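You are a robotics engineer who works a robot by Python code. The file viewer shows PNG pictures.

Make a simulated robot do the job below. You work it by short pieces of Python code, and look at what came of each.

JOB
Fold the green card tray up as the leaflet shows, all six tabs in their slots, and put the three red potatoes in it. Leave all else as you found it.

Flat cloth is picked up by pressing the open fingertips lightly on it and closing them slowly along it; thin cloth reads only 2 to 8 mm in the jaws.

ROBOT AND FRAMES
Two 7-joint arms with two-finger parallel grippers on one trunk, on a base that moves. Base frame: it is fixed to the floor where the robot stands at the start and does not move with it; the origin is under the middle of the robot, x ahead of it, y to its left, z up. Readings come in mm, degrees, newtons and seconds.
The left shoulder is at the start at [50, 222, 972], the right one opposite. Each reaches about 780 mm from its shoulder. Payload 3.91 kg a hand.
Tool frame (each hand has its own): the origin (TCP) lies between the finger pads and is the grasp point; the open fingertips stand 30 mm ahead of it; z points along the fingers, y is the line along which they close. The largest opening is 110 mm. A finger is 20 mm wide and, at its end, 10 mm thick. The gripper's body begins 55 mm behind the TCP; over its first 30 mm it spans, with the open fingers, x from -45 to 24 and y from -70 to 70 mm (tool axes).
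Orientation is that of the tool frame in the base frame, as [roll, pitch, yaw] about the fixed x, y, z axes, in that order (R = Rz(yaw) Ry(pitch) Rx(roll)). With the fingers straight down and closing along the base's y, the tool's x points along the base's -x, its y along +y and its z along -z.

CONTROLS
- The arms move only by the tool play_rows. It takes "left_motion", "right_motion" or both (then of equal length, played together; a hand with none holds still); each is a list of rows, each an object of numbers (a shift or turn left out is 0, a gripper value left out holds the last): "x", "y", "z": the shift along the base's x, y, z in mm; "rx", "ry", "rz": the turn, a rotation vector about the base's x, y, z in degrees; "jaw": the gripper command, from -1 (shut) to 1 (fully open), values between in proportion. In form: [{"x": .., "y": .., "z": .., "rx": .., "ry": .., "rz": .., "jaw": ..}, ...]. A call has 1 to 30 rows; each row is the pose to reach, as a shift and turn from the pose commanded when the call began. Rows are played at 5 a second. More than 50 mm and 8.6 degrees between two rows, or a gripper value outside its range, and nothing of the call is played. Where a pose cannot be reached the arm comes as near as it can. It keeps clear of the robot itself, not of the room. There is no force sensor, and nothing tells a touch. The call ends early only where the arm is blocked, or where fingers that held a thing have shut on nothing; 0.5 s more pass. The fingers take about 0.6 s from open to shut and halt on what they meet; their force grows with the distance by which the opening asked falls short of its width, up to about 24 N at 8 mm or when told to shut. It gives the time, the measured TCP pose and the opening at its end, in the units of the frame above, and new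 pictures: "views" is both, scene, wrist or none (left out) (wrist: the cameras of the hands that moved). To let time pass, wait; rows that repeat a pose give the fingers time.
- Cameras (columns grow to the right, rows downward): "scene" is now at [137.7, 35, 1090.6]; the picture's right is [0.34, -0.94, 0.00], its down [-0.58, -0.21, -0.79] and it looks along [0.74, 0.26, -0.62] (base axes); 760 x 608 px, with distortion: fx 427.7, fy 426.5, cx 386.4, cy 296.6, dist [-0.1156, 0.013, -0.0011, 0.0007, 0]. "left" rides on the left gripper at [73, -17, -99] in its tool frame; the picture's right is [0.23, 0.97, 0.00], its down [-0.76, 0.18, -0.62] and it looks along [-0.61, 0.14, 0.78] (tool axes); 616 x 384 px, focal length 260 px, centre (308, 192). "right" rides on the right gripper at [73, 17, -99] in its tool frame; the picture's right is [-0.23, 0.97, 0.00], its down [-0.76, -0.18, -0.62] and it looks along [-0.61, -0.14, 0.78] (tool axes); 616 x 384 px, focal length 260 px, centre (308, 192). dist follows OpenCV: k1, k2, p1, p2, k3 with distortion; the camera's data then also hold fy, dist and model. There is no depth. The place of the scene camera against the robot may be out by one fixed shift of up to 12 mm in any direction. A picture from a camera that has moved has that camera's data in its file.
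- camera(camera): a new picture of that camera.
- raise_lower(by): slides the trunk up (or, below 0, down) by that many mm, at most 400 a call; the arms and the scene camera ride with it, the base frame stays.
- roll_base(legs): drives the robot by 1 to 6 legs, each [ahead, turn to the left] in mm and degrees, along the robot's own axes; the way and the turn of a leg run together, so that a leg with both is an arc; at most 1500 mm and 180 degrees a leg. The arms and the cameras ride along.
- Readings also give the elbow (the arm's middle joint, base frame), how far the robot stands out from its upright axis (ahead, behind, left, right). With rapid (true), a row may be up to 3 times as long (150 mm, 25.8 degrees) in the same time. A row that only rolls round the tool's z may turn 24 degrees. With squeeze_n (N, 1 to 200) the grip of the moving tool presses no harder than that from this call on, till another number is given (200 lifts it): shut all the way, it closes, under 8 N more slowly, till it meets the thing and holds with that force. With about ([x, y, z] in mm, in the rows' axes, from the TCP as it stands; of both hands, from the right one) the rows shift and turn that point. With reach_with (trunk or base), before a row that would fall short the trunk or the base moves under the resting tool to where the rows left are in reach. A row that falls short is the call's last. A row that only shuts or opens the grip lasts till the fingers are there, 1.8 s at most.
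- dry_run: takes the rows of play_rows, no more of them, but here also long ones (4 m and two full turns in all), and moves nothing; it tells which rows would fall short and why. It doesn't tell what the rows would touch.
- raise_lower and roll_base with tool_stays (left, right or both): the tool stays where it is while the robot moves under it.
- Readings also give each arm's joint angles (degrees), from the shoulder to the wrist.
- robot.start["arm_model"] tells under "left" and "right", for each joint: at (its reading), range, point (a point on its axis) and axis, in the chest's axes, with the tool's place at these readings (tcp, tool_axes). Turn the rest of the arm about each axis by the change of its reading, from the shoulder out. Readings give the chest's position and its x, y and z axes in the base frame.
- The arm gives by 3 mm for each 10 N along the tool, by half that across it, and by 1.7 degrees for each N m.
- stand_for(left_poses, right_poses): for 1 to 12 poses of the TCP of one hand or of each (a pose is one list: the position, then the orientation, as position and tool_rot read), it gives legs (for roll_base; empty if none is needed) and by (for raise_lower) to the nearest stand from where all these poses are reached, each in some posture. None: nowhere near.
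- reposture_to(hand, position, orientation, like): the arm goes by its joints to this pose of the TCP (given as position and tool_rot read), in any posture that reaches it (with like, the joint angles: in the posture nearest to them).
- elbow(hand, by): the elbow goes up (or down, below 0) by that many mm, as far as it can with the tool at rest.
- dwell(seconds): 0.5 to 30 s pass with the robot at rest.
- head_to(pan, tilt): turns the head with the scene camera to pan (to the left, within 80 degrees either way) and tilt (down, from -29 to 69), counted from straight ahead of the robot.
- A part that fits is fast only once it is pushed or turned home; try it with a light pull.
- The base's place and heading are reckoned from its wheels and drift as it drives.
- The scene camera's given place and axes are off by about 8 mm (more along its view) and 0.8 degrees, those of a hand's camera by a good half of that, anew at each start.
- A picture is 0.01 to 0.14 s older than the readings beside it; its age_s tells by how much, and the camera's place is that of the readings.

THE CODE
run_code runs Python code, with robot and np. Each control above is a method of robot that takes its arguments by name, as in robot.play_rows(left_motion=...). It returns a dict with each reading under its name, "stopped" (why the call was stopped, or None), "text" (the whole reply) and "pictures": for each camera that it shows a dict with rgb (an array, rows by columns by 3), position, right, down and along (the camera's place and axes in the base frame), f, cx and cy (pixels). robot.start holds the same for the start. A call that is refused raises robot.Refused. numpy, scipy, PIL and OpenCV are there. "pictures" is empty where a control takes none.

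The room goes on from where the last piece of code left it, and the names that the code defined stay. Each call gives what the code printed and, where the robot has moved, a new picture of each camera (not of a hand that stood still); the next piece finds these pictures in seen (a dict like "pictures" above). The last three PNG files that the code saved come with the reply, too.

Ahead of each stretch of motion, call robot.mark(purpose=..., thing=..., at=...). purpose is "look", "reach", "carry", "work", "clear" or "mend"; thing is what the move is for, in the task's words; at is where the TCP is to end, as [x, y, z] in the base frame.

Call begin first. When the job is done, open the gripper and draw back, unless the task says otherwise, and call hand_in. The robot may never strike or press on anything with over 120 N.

Request:
begin()

```text
The code runs in /workdir/runs/start0.
time: 0.0
left_position: [467.8, 307.0, 931.5]
left_tool_rot: [180.0, -0.1, -180.0]
left_width: 110.1
left_joint angles: [95.4, 52.0, -69.2, 87.4, 92.5, -115.2, 36.6]
left_elbow: [246.3, 444.5, 1000.6]
right_position: [375.7, -150.2, 897.1]
right_tool_rot: [179.8, 0.1, -179.9]
right_width: 110.1
right_joint angles: [85.3, 39.2, -60.9, 114.2, -82.3, 115.2, -104.2]
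right_elbow: [292.7, -391.9, 960.5]
trunk travel left (down, up): [-214.0, 268.0]
robot x, y, heading: [-2.0, 3.5, -0.0]
stands out: [515.0, 293.0, 514.0, 466.0]
chest position: [0.3, -0.2, 971.8]
chest axes: [[1.0, 0.0, 0.0], [0.0, 1.0, 0.0], [0.0, 0.0, 1.0]]
head pan, tilt: [19.7, 38.2]
at 0 s; pictures: scene, right, left
```

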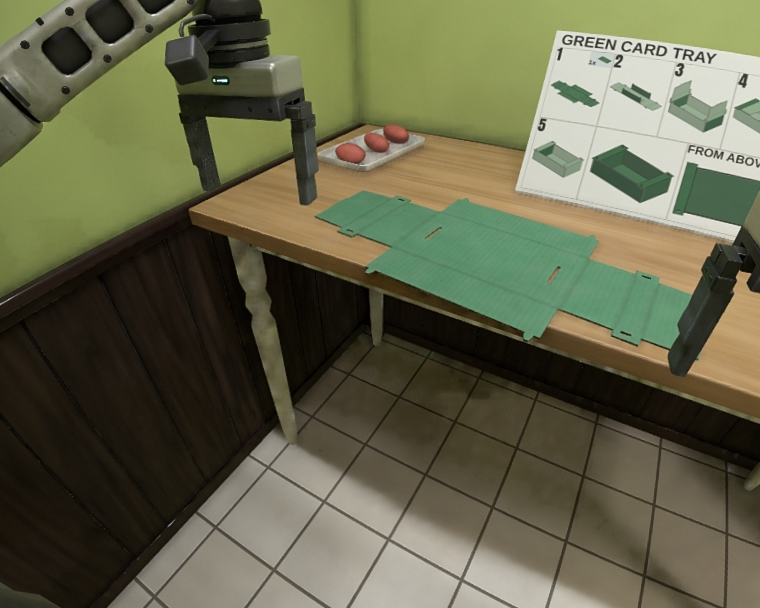

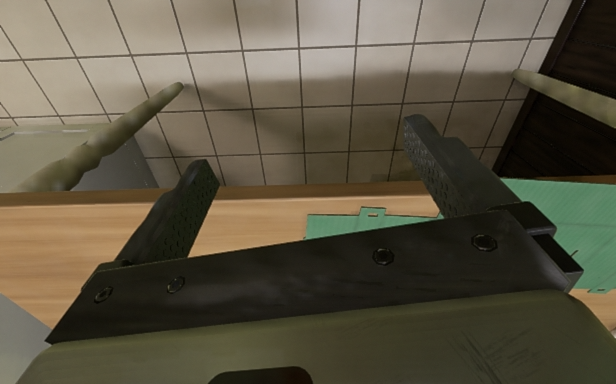

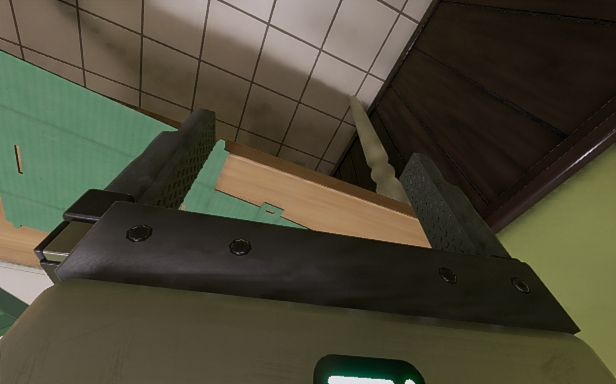

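```python
from PIL import Image
import cv2, json
print(robot.start.keys())
p=robot.start['pictures']['scene']
print({k:v for k,v in p.items() if k!='rgb'})
print(robot.start['arm_model'])
def crop(rgb,box,s,name):
    im=Image.fromarray(rgb).crop(box); im=im.resize((int(im.width*s),int(im.height*s)),Image.LANCZOS); im.save(name); return name
crop(p['rgb'],(500,20,760,250),4,'leaf.png')
crop(p['rgb'],(300,170,720,370),3,'card.png')
```

```text
dict_keys(['stopped', 'text', 'time', 'left_position', 'left_tool_rot', 'left_width', 'left_joint angles', 'left_elbow', 'right_position', 'right_tool_rot', 'right_width', 'right_joint angles', 'right_elbow', 'trunk travel left (down, up)', 'robot x, y, heading', 'stands out', 'chest position', 'chest axes', 'head pan, tilt', 'pictures', 'arm_model'])
{'position': array([ 137.7,   35. , 1090.6]), 'right': array([ 0.3369, -0.9415,  0.    ]), 'down': array([-0.5827, -0.2085, -0.7855]), 'along': array([ 0.7395,  0.2646, -0.6189]), 'f': 427.7, 'cx': 386.4, 'cy': 296.6, 'fy': 426.5, 'dist': array([-0.1156,  0.013 , -0.0011,  0.0007,  0.    ]), 'model': 'radial', 'age_s': 0.028}
{'left': {'at': [95.43, 52.03, -69.22, 87.4, 92.47, -115.17, 36.55], 'range': [[-66.0, 170.0], [-23.0, 147.0], [-147.0, 147.0], [2.0, 144.0], [-164.0, 164.0], [-115.0, 115.0], [-172.0, 172.0]], 'point': [[50.0, 157.8, 0.0], [50.0, 222.2, 0.0], [104.7, 292.6, 5.2], [246.3, 445.4, 25.8], [324.9, 412.0, 65.8], [467.3, 306.4, 149.0], [467.3, 306.4, 94.0]], 'axis': [[0.0, -1.0, 0.0], [-0.0947, 0.0, 0.9955], [-0.6124, -0.7884, -0.0582], [0.367, -0.2183, -0.9043], [-0.7272, 0.5389, -0.4252], [-0.5954, -0.8034, 0.0], [0.0001, 0.0, 1.0]], 'slides': [False, False, False, False, False, False, False], 'tcp': [467.3, 306.4, -41.0], 'tool_axes': [[-1.0, -0.0002, 0.0001], [-0.0002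, 1.0, 0.0], [-0.0001, 0.0, -1.0]]}, 'right': {'at': [85.27, 39.24, -60.91, 114.23, -82.29, 115.16, -104.2], 'range': [[-66.0, 170.0], [-23.0, 147.0], [-147.0, 147.0], [2.0, 144.0], [-164.0, 164.0], [-115.0, 115.0], [-172.0, 172.0]], 'point': [[50.0, -157.8, 0.0], [50.0, -222.2, 0.0], [118.9, -278.7, -5.7], [291.5, -397.0, -10.2], [330.9, -322.1, 31.5], [374.5, -150.4, 115.0], [374.5, -150.4, 60.0]], 'axis': [[0.0, -1.0, 0.0], [-0.0825, 0.0, -0.9966], [0.7718, -0.6326, -0.0639], [-0.2344, -0.3765, 0.8963], [0.2223, 0.8768, 0.4264], [-0.9693, 0.2459, -0.0005], [0.0008, 0.0012, -1.0]], 'slides': [False, False, False, False, False, False, False], 'tcp': [374.6, -150.2, -75.0], 'tool_axes': [[-1.0, 0.0006, -0.0008], [0.0006, 1.0, 0.0012], [0.0008, 0.0012, -1.0]]}}
at 0 s; pictures: leaf.png, card.png
```

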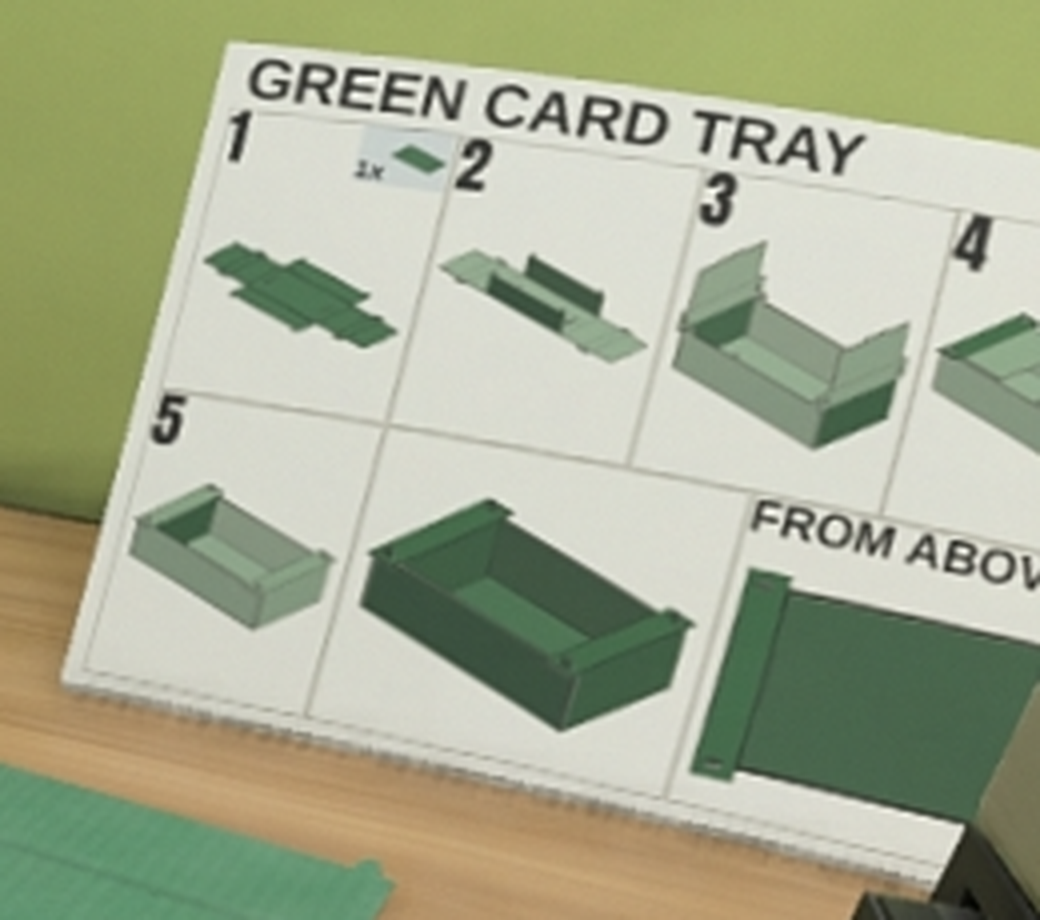

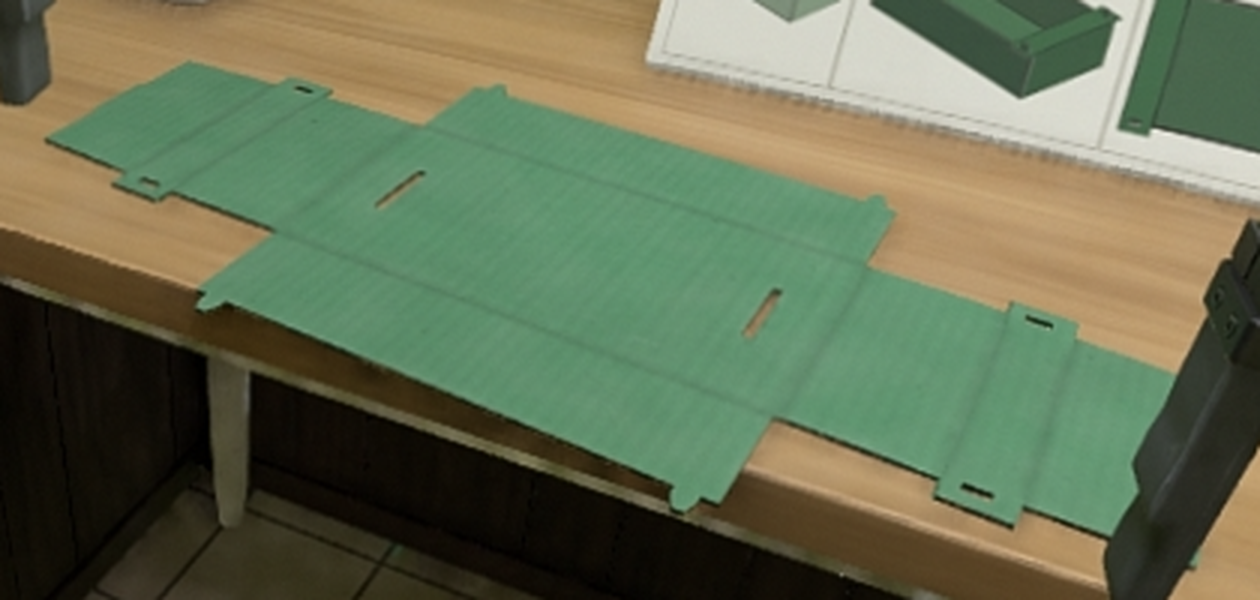

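```python
robot.mark(purpose="look",thing="leaflet and green card tray",at=[467.8,307,931.5])
P0=robot.start['pictures']
r=robot.head_to(pan=0,tilt=32)
P1=r['pictures']['scene']
print(r['text'])
print({k:v for k,v in P1.items() if k!='rgb'})
Image.fromarray(P1['rgb']).save('s.png')
```

```text
time: 1.2
left_position: [467.8, 307.1, 931.5]
left_tool_rot: [180.0, -0.1, -180.0]
left_width: 110.1
left_joint angles: [95.4, 52.0, -69.2, 87.4, 92.5, -115.2, 36.6]
left_elbow: [246.3, 444.5, 1000.6]
right_position: [375.7, -150.2, 897.1]
right_tool_rot: [179.8, 0.1, -179.9]
right_width: 110.1
right_joint angles: [85.3, 39.2, -60.9, 114.2, -82.3, 115.2, -104.2]
right_elbow: [292.7, -391.9, 960.5]
trunk travel left (down, up): [-214.0, 268.0]
robot x, y, heading: [-2.0, 3.5, -0.0]
stands out: [515.0, 293.0, 514.0, 466.0]
chest position: [0.3, -0.2, 971.8]
chest axes: [[1.0, 0.0, 0.0], [0.0, 1.0, 0.0], [0.0, 0.0, 1.0]]
head pan, tilt: [0.0, 32.0]
{'position': array([ 1.4860e+02, -1.0000e-01,  1.1022e+03]), 'right': array([-8.e-04, -1.e+00,  0.e+00]), 'down': array([-5.298e-01,  4.000e-04, -8.481e-01]), 'along': array([ 8.481e-01, -7.000e-04, -5.298e-01]), 'f': 427.7, 'cx': 386.4, 'cy': 296.6, 'fy': 426.5, 'dist': array([-0.1156,  0.013 , -0.0011,  0.0007,  0.    ]), 'model': 'radial', 'age_s': 0.024}
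at 1 s; pictures: scene, s.png
```

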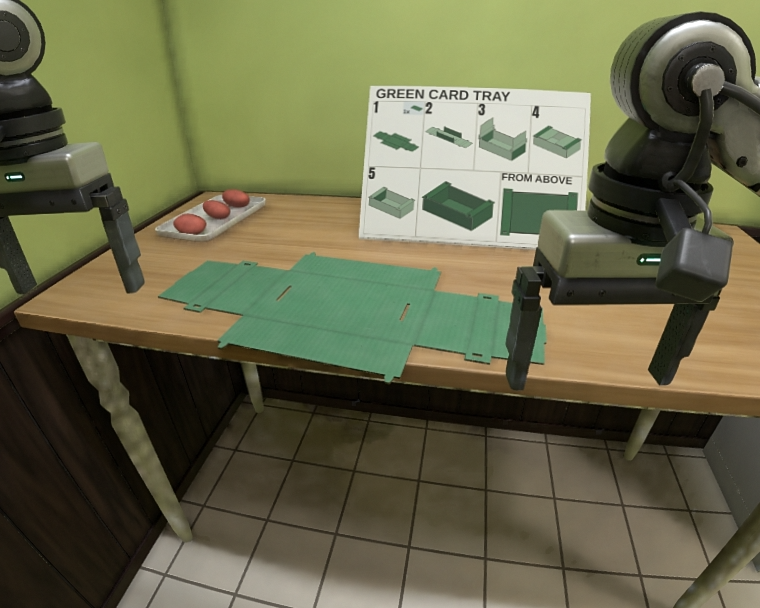

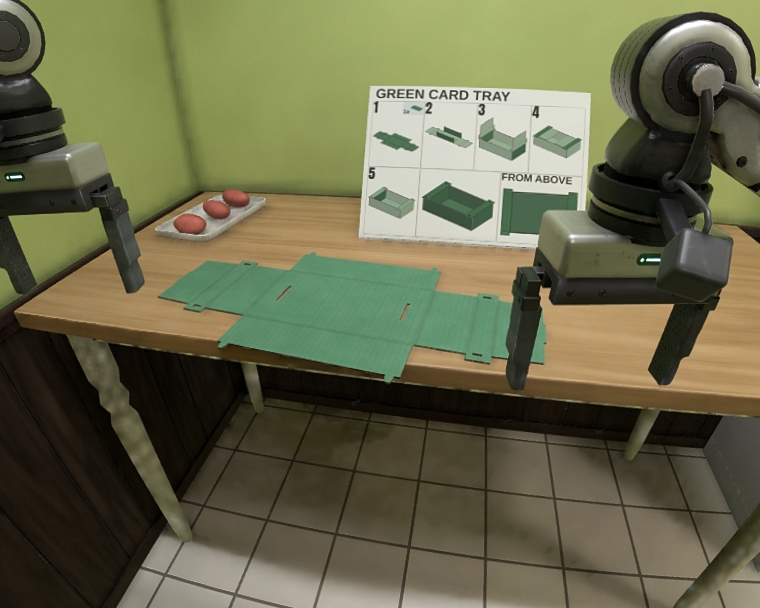

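```python
def avgpic(cam,n=6):
    ps=[robot.camera(camera=cam)['pictures'][cam] for i in range(n)]
    q=dict(ps[0]); q['rgb']=np.mean([x['rgb'].astype(float) for x in ps],0).round().astype(np.uint8); return q
P1=avgpic('scene',8)
crop(P1['rgb'],(360,95,480,175),9,'a.png')
crop(P1['rgb'],(470,95,590,175),9,'b.png')
crop(P1['rgb'],(360,165,590,245),6,'c.png')
```

```text
at 1 s; pictures: a.png, b.png, c.png
```

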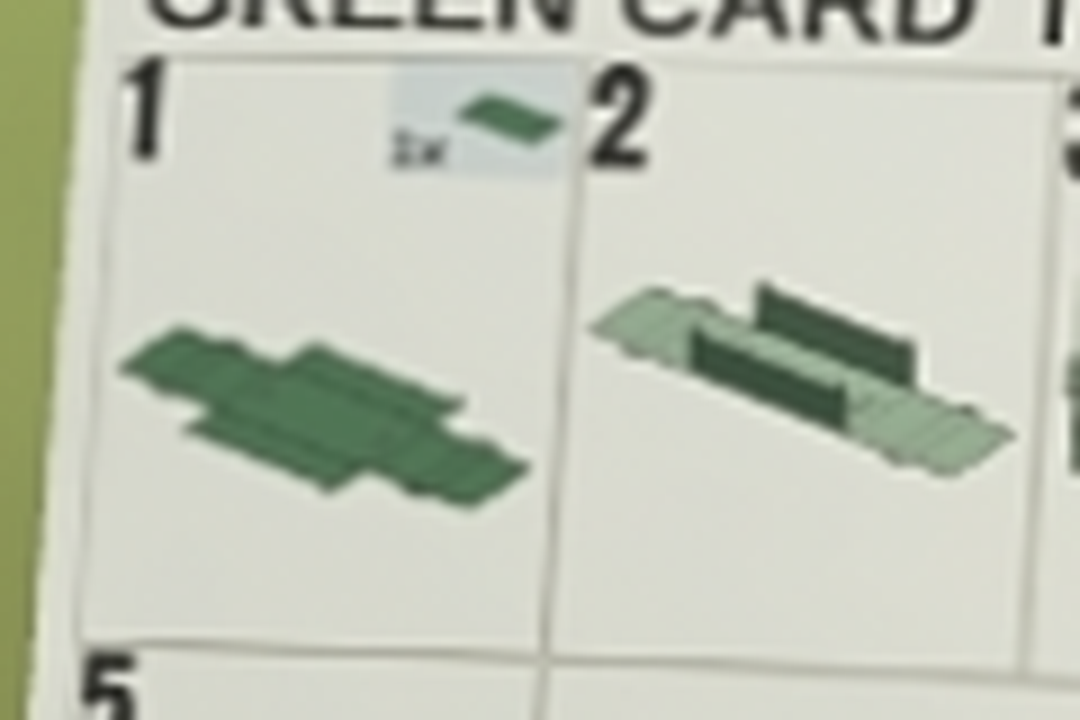

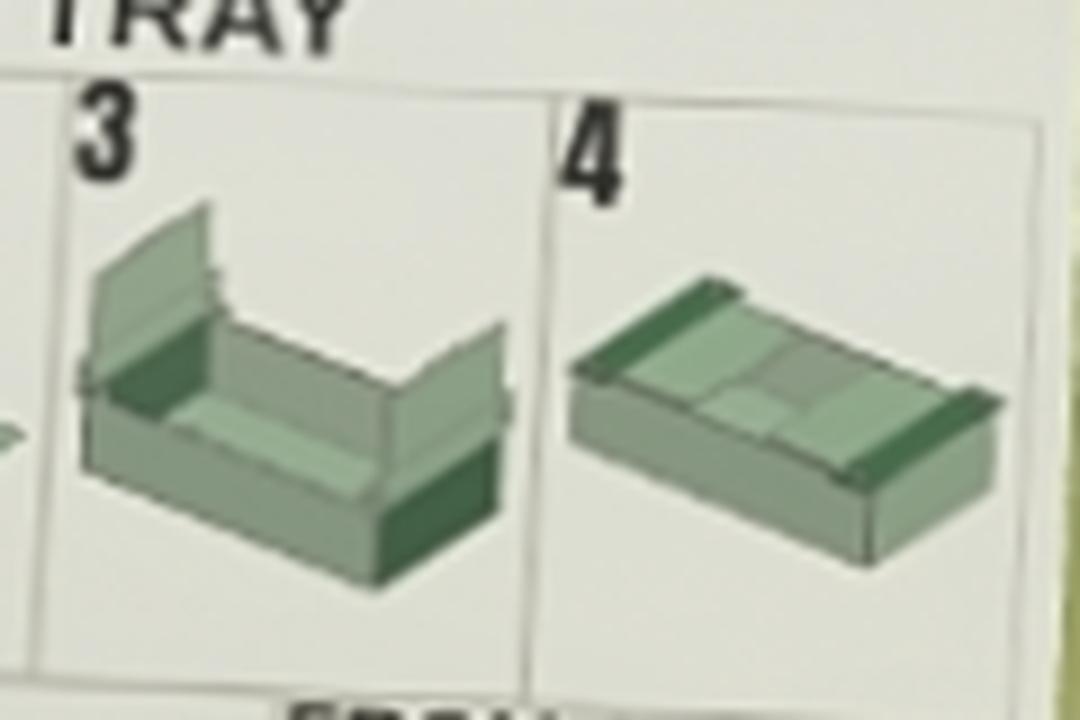

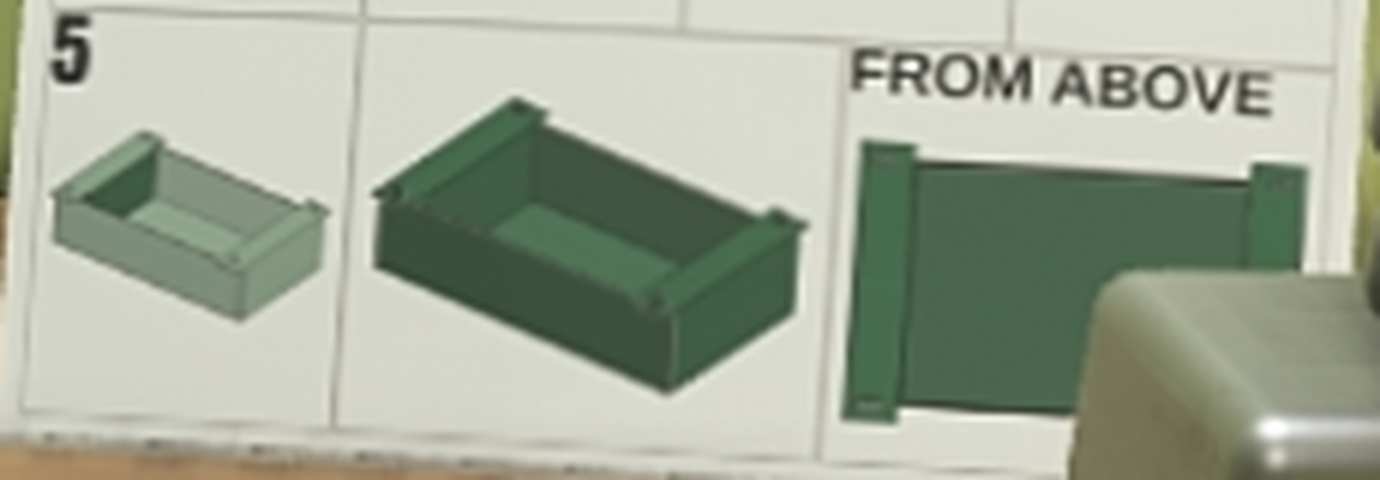

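```python
PL=avgpic('left',6); PR=avgpic('right',6)
for q in (PL,PR): print({k:v for k,v in q.items() if k!='rgb'})
def gridcrop(rgb,box,s,name,step=10):
    from PIL import ImageDraw
    im=Image.fromarray(rgb).crop(box); im=im.resize((int(im.width*s),int(im.height*s)),Image.BICUBIC)
    d=ImageDraw.Draw(im)
    for x in range((box[0]//step+1)*step,box[2],step):
        X=(x-box[0]+0.5)*s; d.line([(X,0),(X,8)],fill=(255,255,0)); d.text((X+2,8),str(x),fill=(255,255,0))
        for y in range((box[1]//step+1)*step,box[3],step):
            Y=(y-box[1]+0.5)*s; d.point([(X,Y),(X+1,Y),(X,Y+1),(X-1,Y),(X,Y-1)],fill=(255,0,255))
    for y in range((box[1]//step+1)*step,box[3],step):
        Y=(y-box[1]+0.5)*s; d.line([(0,Y),(8,Y)],fill=(255,255,0)); d.text((10,Y-5),str(y),fill=(255,255,0))
    im.save(name)
gridcrop(P1['rgb'],(150,240,340,360),7,'a.png')
gridcrop(P1['rgb'],(370,255,560,390),7,'b.png')
gridcrop(PR['rgb'],(290,170,616,310),4,'c.png',20)
```

```text
{'position': array([ 392.8,  289.1, 1029.9]), 'right': array([-0.226 ,  0.9742, -0.0012]), 'down': array([0.7617, 0.1775, 0.6231]), 'along': array([ 0.6073,  0.1398, -0.7821]), 'f': 259.5, 'cx': 308.0, 'cy': 192.0, 'age_s': 0.054}
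{'position': array([ 302.8, -132.6,  995.8]), 'right': array([0.228 , 0.9737, 0.0023]), 'down': array([ 0.7611, -0.1796,  0.6233]), 'along': array([ 0.6073, -0.1404, -0.7819]), 'f': 259.5, 'cx': 308.0, 'cy': 192.0, 'age_s': 0.042}
at 1 s; pictures: a.png, b.png, c.png
```

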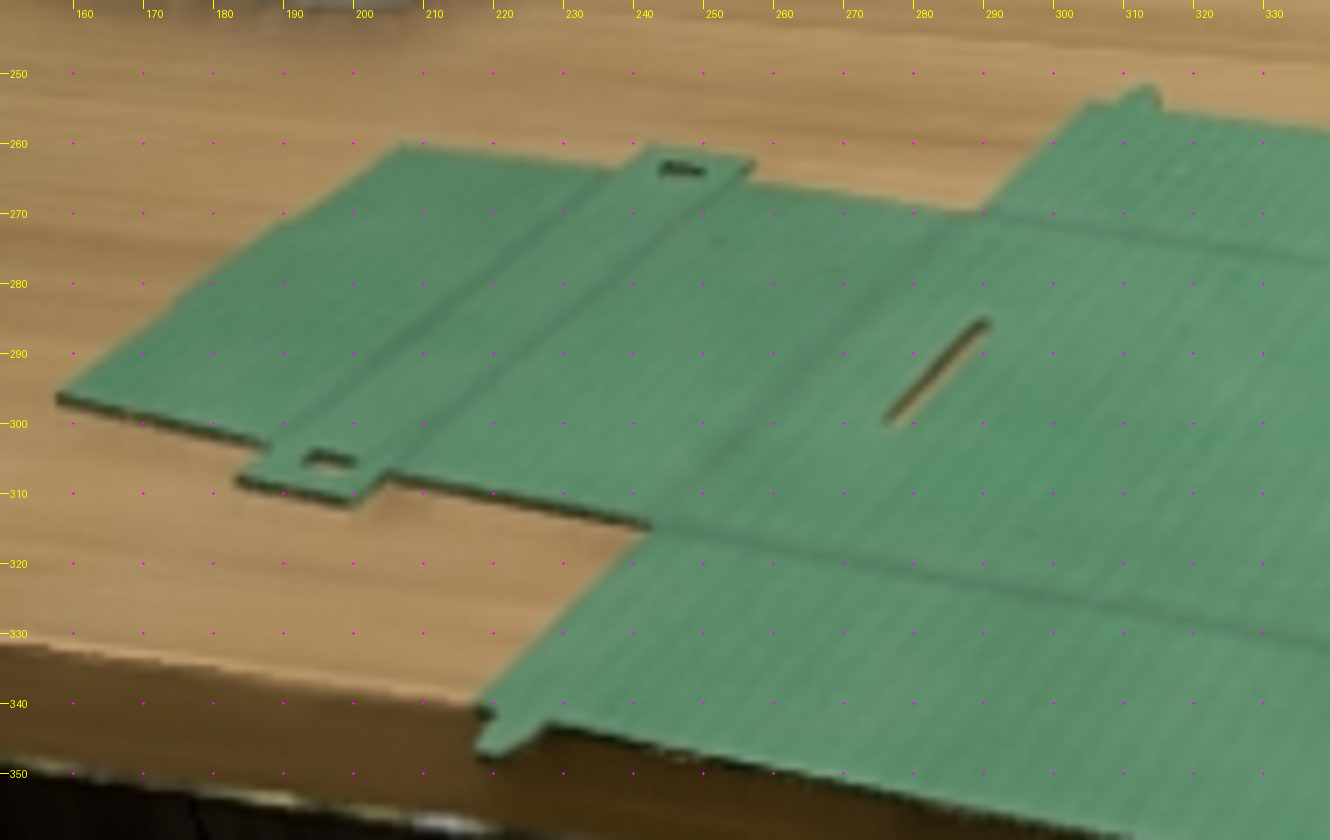

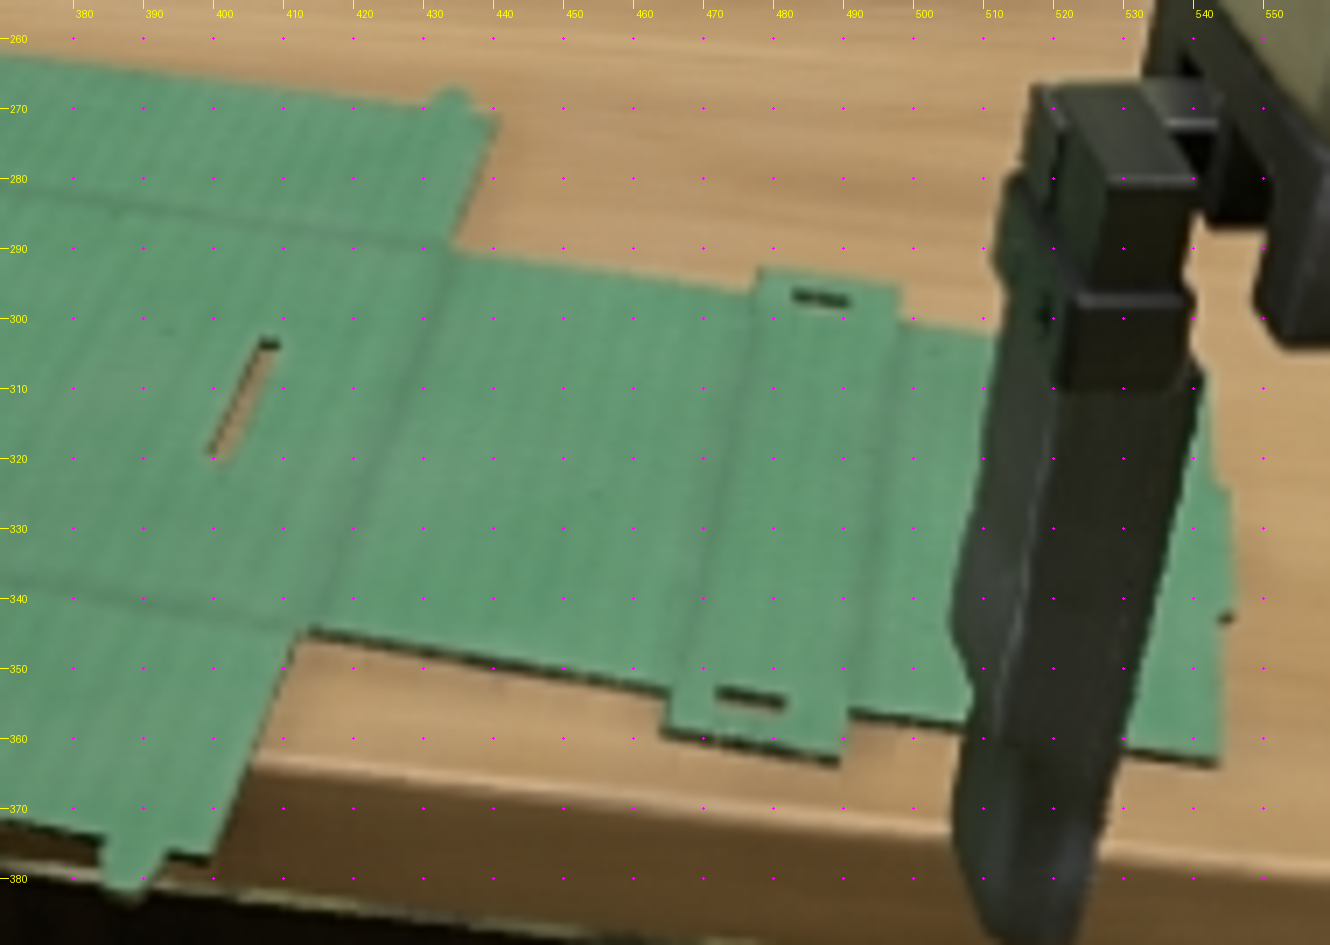

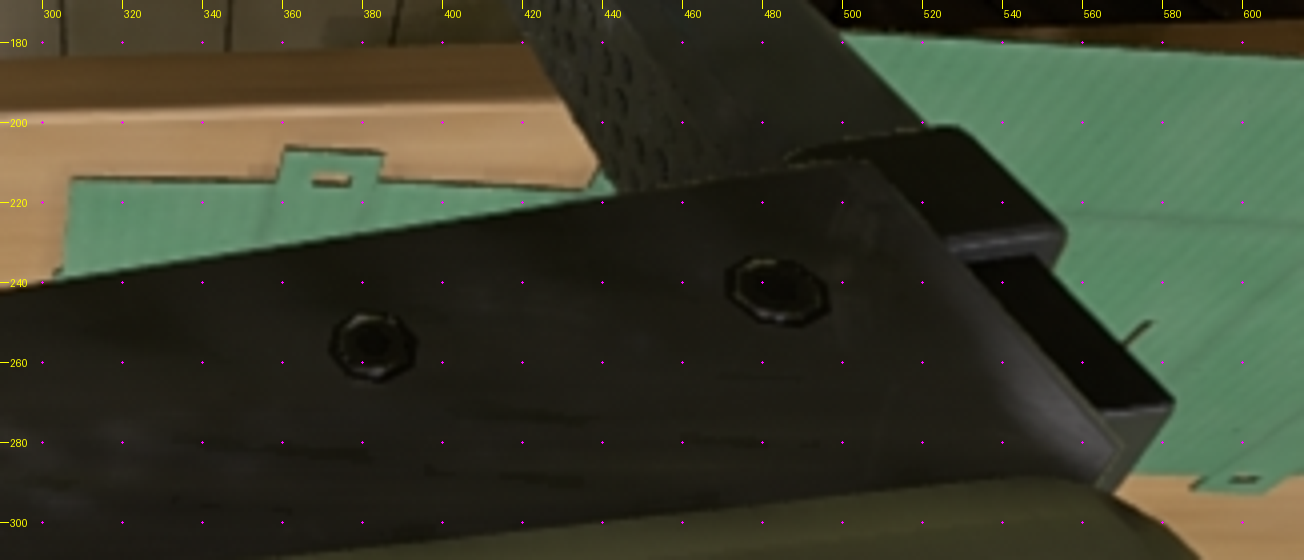

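```python
def ray(p,uv):
    f=p['f']; fy=p.get('fy',f)
    K=np.array([[f,0,p['cx']],[0,fy,p['cy']],[0,0,1.]])
    d=p.get('dist',None)
    if d is None: d=np.zeros(5)
    n=cv2.undistortPointsIter(np.array([[uv]],float),K,np.array(d,float),None,None,(cv2.TERM_CRITERIA_COUNT|cv2.TERM_CRITERIA_EPS,50,1e-9))[0,0]
    v=p['right']*n[0]+p['down']*n[1]+p['along']
    return np.array(p['position'],float),v/np.linalg.norm(v)
def proj(p,X):
    X=np.atleast_2d(X)-p['position']
    c=np.stack([X@p['right'],X@p['down'],X@p['along']],1)
    x=c[:,0]/c[:,2];y=c[:,1]/c[:,2]
    d=p.get('dist',None)
    if d is not None:
        k1,k2,p1,p2,k3=d; r2=x*x+y*y; s=1+k1*r2+k2*r2*r2+k3*r2**3
        x,y=x*s+2*p1*x*y+p2*(r2+2*x*x), y*s+p1*(r2+2*y*y)+2*p2*x*y
    return np.stack([p['f']*x+p['cx'],p.get('fy',p['f'])*y+p['cy']],1)
def tri(obs):
    A=np.zeros((3,3));b=np.zeros(3)
    rs=[ray(p,uv) for p,uv in obs]
    for o,v in rs:
        M=np.eye(3)-np.outer(v,v);A+=M;b+=M@o
    X=np.linalg.solve(A,b)
    return X,[round(float(np.linalg.norm(np.cross(X-o,v))),1) for o,v in rs]
def onz(p,uv,z):
    o,v=ray(p,uv); return o+v*(z-o[2])/v[2]
np.set_printoptions(precision=1,suppress=True)
print(tri([(P1,(476.8,354.7)),(PR,(372.3,214.3))]))
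print(tri([(P1,(543.7,363)),(PR,(307.5,214.3))]))
print(tri([(P1,(412.8,344.3)),(PR,(435.8,217))]))
print(tri([(P1,(247,263.7)),(PR,(600.3,289.3))]))
gridcrop(PL['rgb'],(0,60,330,250),4,'c.png',20)
```

```text
(array([ 522.7, -105.7,  783.6]), [5.4, 5.4])
(array([ 494.4, -174.3,  795.2]), [5.3, 5.3])
(array([549. , -33. , 778.6]), [5.0, 5.0])
(array([777. , 233.3, 772.7]), [1.8, 1.8])
at 1 s; pictures: c.png
```

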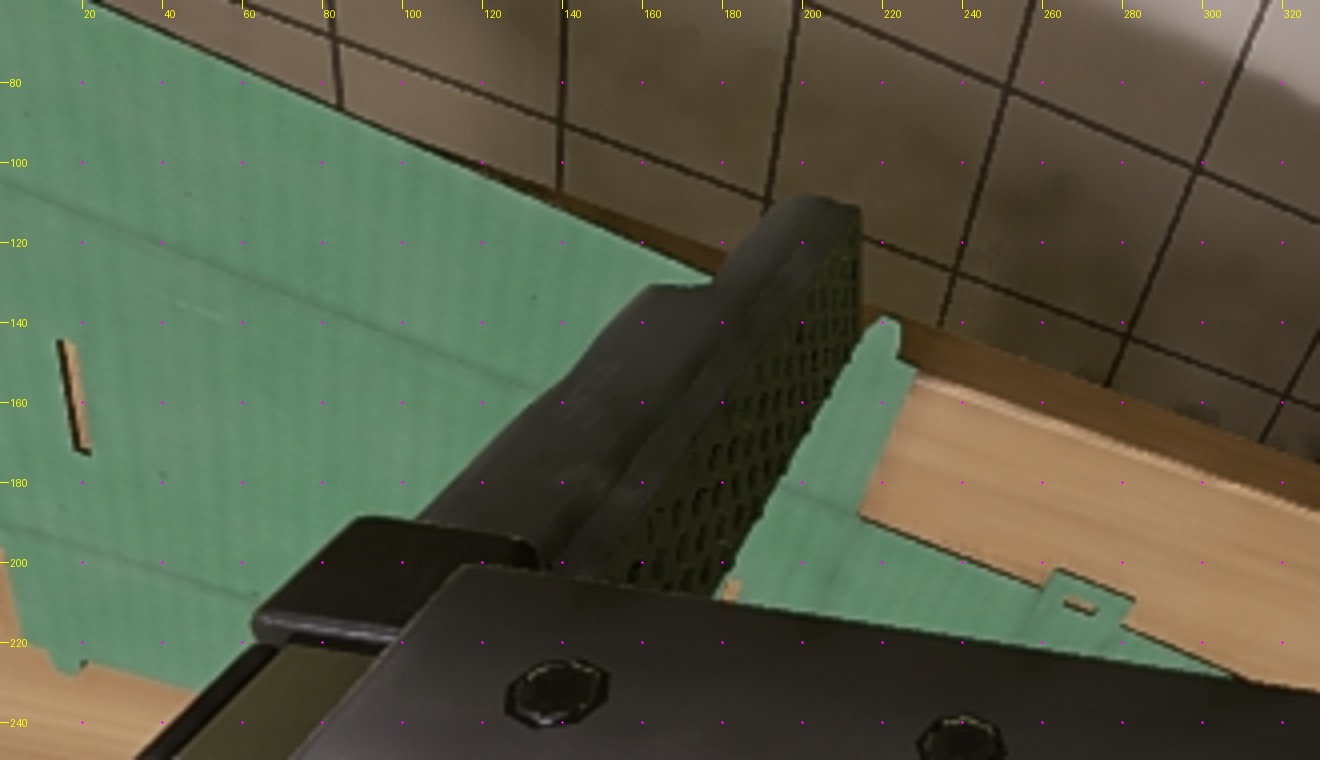

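```python
print(tri([(P1,(196.7,305.7)),(PL,(269.3,211))]))
print(tri([(P1,(242.6,314.5)),(PL,(214.5,188.7))]))
print(tri([(P1,(403.9,311.8)),(PL,(17.8,158.8))]))
print(tri([(P1,(217.3,340.5)),(PL,(228.6,152))]))
gridcrop(P0['scene']['rgb'],(305,180,495,290),7,'a.png')
gridcrop(P0['scene']['rgb'],(510,220,710,380),6,'b.png')
gridcrop(P1['rgb'],(0,160,160,310),6,'c.png')
```

```text
(array([665.3, 287.7, 753.9]), [9.3, 9.3])
(array([640.4, 209.1, 755. ]), [9.4, 9.4])
(array([639.5, -22.7, 761.9]), [7.5, 7.5])
(array([575.9, 225.5, 758. ]), [9.8, 9.8])
at 1 s; pictures: a.png, b.png, c.png
```

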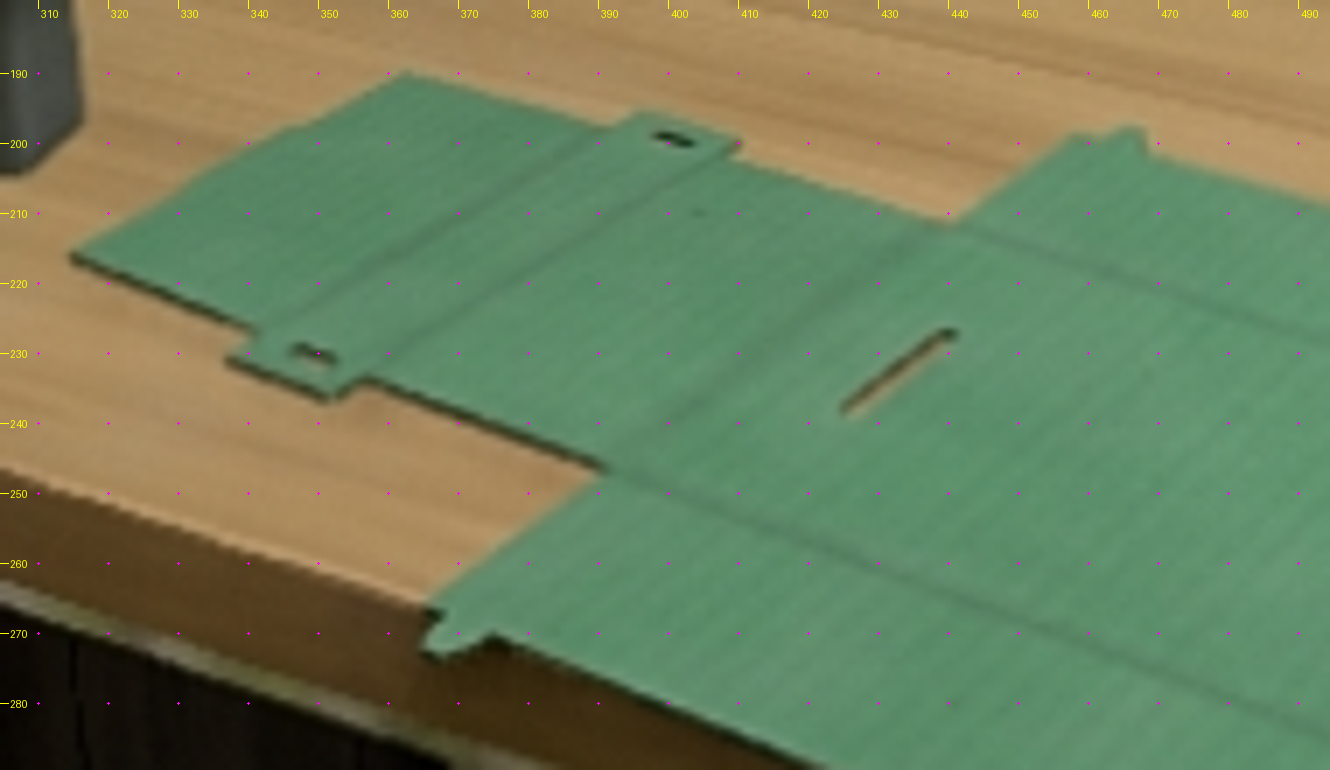

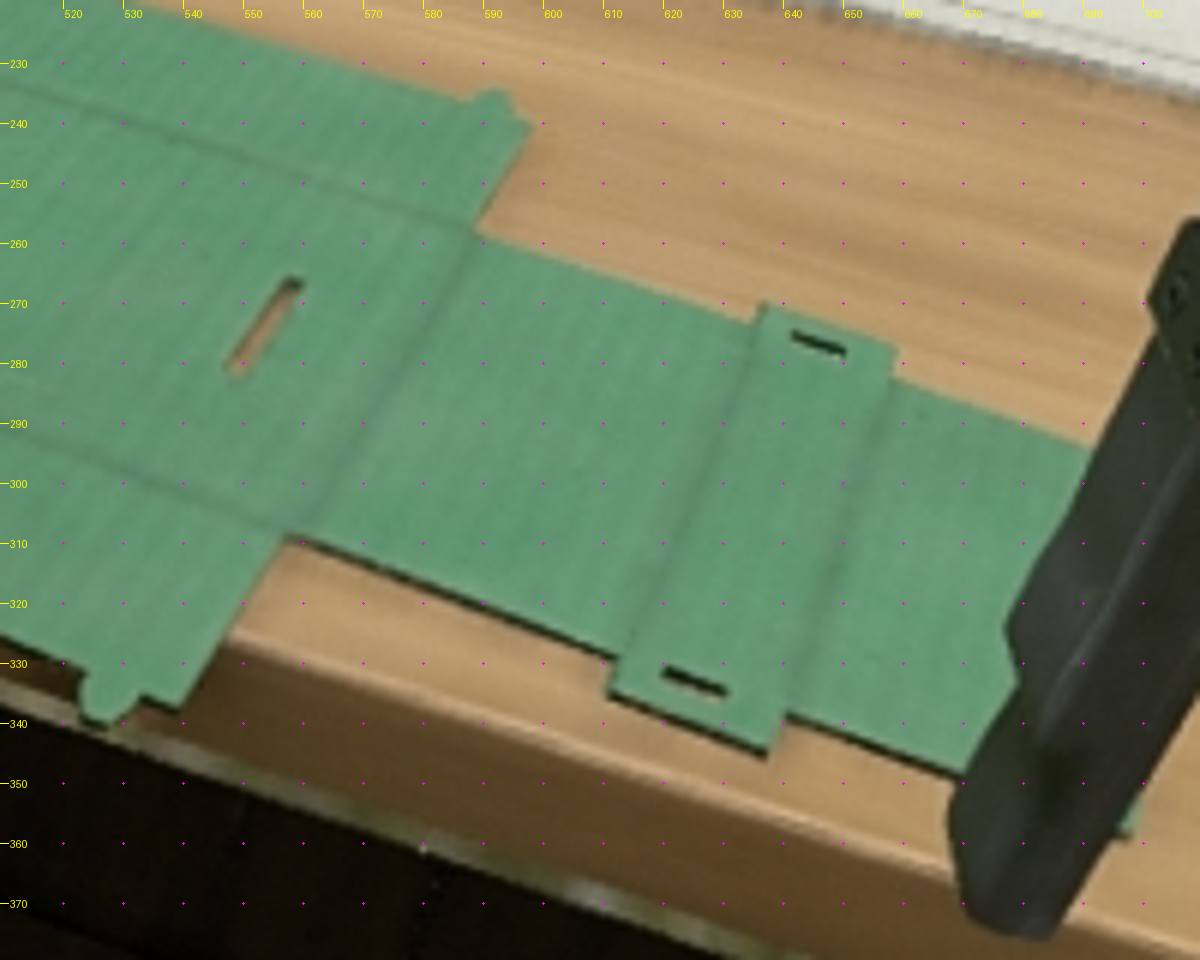

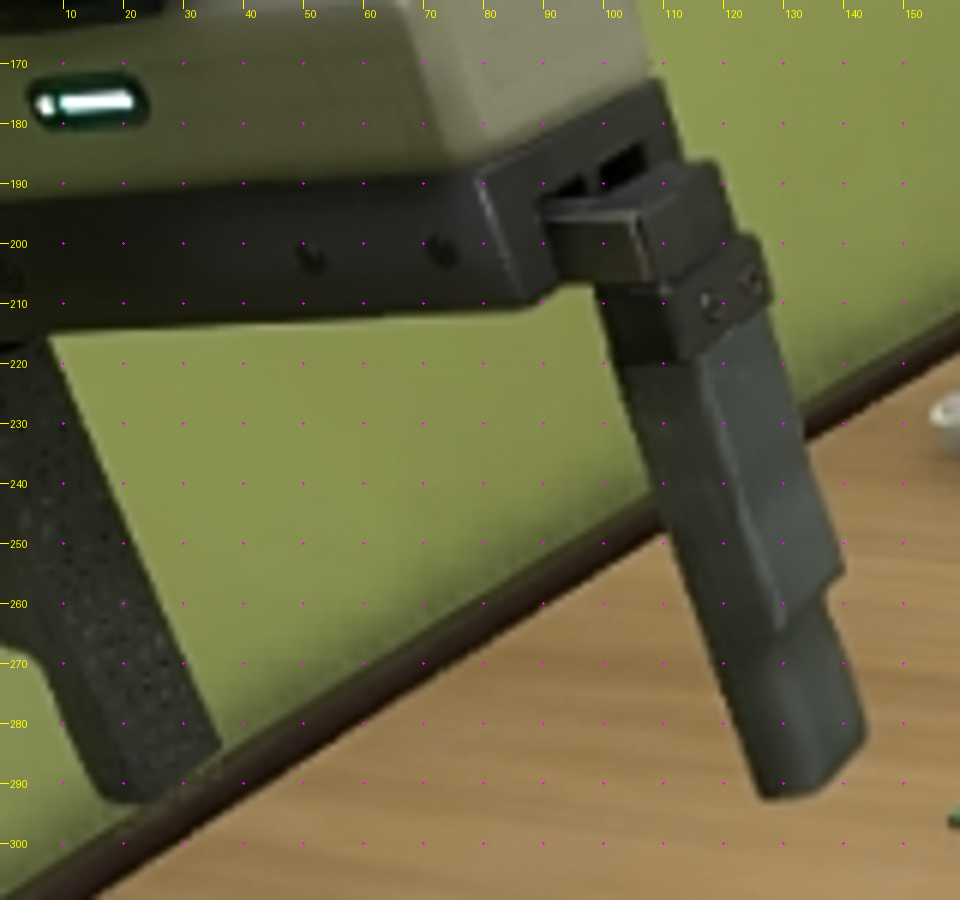

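```python
from scipy.spatial.transform import Rotation as Rot
from scipy.optimize import least_squares
def Rm(rpy): return Rot.from_euler('xyz',rpy,degrees=True).as_matrix()
def corr(p,c,shift=None):
    B=np.stack([p['right'],p['down'],p['along']],1)
    U,_,Vt=np.linalg.svd(B); B=U@Vt
    q=dict(p); q['position']=p['position']+B@c[:3]+(0 if shift is None else shift)
    B2=B@Rot.from_rotvec(np.radians(c[3:6])).as_matrix()
    q['right'],q['down'],q['along']=B2[:,0],B2[:,1],B2[:,2]
    return q
S0=P0['scene']
# name:(keyu,keyv,su,sv)
obs=[]
def add(p,cam,lst):
    for (ku,kv,su,sv,uv) in lst: obs.append((p,cam,ku,kv,su,sv,np.array(uv)))
add(P1,'scene',[('a','b',1,-1,(242.6,314.3)),('a','b',1,1,(289.3,270)),('a','b',-1,-1,(412.8,344)),('a','b',-1,1,(433.8,290.3)),
 ('a','c',1,-1,(217,340.3)),('a','c',1,1,(304.8,253.9)),('a','c',-1,1,(441,271)),('a','c',-1,-1,(399.7,376.8)),
 ('d','e',1,-1,(196.7,305.7)),('d','e',1,1,(247,263.8)),('d','e',-1,-1,(476.8,354.9)),('d','e',-1,1,(486.8,297.4)),
 ('f','g',1,-1,(157,295.6)),('f','g',1,1,(206.6,260.1)),('f','g',-1,-1,(543.8,363)),
 ('h1','k',1,-1,(199.8,310.6)),('h2','k',1,-1,(182.6,307.3)),('h1','k',1,1,(257.3,262.1)),('h2','k',1,1,(242.4,260.2)),
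 ('h1','k',-1,-1,(463.8,358.5)),('h2','k',-1,-1,(489.6,362.7)),('h1','k',-1,1,(477.8,292.7)),('h2','k',-1,1,(498.5,295.4)),
 ('m','0',1,1,(283.5,292.8)),('m','0',-1,1,(404.2,311.7))])
add(S0,'scene',[('a','b',1,-1,(391.5,246)),('a','b',1,1,(440.4,211.8)),('a','b',-1,-1,(557,308.2)),('a','b',-1,1,(588.5,258.4)),
 ('a','c',1,-1,(364.5,265.6)),('a','c',1,1,(457.8,198.2)),('a','c',-1,1,(598.3,240)),('a','c',-1,-1,(539.3,337.3)),
 ('d','e',1,-1,(349.3,230.3)),('d','e',1,1,(400.8,199.6)),('d','e',-1,-1,(625.2,333.5)),('d','e',-1,1,(645.8,276.9)),
 ('f','g',1,-1,(314,215.5)),('f','g',1,1,(362,189.6)),
 ('h1','k',1,-1,(351.8,236)),('h2','k',1,-1,(336.3,230.2)),('h1','k',1,1,(410.4,199.4)),('h2','k',1,1,(396.2,195.2)),
 ('h1','k',-1,-1,(610.4,334.3)),('h2','k',-1,-1,(637.3,344.7)),('h1','k',-1,1,(636.3,269.8)),('h2','k',-1,1,(659.2,277)),
 ('m','0',1,1,(433,232.7)),('m','0',-1,1,(553.5,273.9))])
st=robot.start
TL=(np.array(st['left_position']),Rm(st['left_tool_rot'])); TR=(np.array(st['right_position']),Rm(st['right_tool_rot']))
def tw(T,x): return T[0]+T[1]@np.array(x,float)
fobs=[(P1,'scene',tw(TL,(-10,55,30)),(36.5,284)),(P1,'scene',tw(TL,(10,-55,30)),(126,293.3)),
      (PL,'left',tw(TL,(10,-55,30)),(214.3,110.8))]
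for nm,p,T in (('P1L',P1,TL),('P1R',P1,TR),('S0L',S0,TL),('S0R',S0,TR),('PL',PL,TL),('PR',PR,TR)):
    print(nm,[(x,y,proj(p,tw(T,(x,y,30)))[0]) for x in (10,-10) for y in (55,-55)])
gridcrop(P1['rgb'],(495,290,705,400),6,'a.png')
im=Image.new('RGB',(1200,1200))
for i,(p,b) in enumerate([(PL,(160,95,260,195)),(PL,(380,135,480,235)),(PR,(150,140,250,240)),(PR,(380,100,480,200))]):
    gridcrop(p['rgb'],b,6,'t.png'); im.paste(Image.open('t.png'),((i%2)*600,(i//2)*600))
import os; os.remove('t.png')
im.save('b.png')
gridcrop(S0['rgb'],(170,100,330,215),7,'c.png')
```

```text
P1L [(10, 55, array([  8.4, 303. ])), (10, -55, array([108.9, 303.5])), (-10, 55, array([ 21.9, 292.2])), (-10, -55, array([119.9, 292.1]))]
P1R [(10, 55, array([515.3, 410.6])), (10, -55, array([654.3, 406.3])), (-10, 55, array([509. , 391.4])), (-10, -55, array([642.2, 388.2]))]
S0L [(10, 55, array([197.9, 196.7])), (10, -55, array([287.1, 211.2])), (-10, 55, array([209.8, 189.2])), (-10, -55, array([297.3, 202.6]))]
S0R [(10, 55, array([679.4, 398.5])), (10, -55, array([835. , 432.8])), (-10, 55, array([675.1, 377.4])), (-10, -55, array([824.6, 410.3]))]
PL [(10, 55, array([405.7, 161.6])), (10, -55, array([210.4, 120.5])), (-10, 55, array([391.1, 188.2])), (-10, -55, array([210.5, 153.3]))]
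PR [(10, 55, array([406.3, 116.1])), (10, -55, array([209.7, 158.4])), (-10, 55, array([406.3, 149.6])), (-10, -55, array([224.5, 185.4]))]
at 1 s; pictures: a.png, b.png, c.png
```

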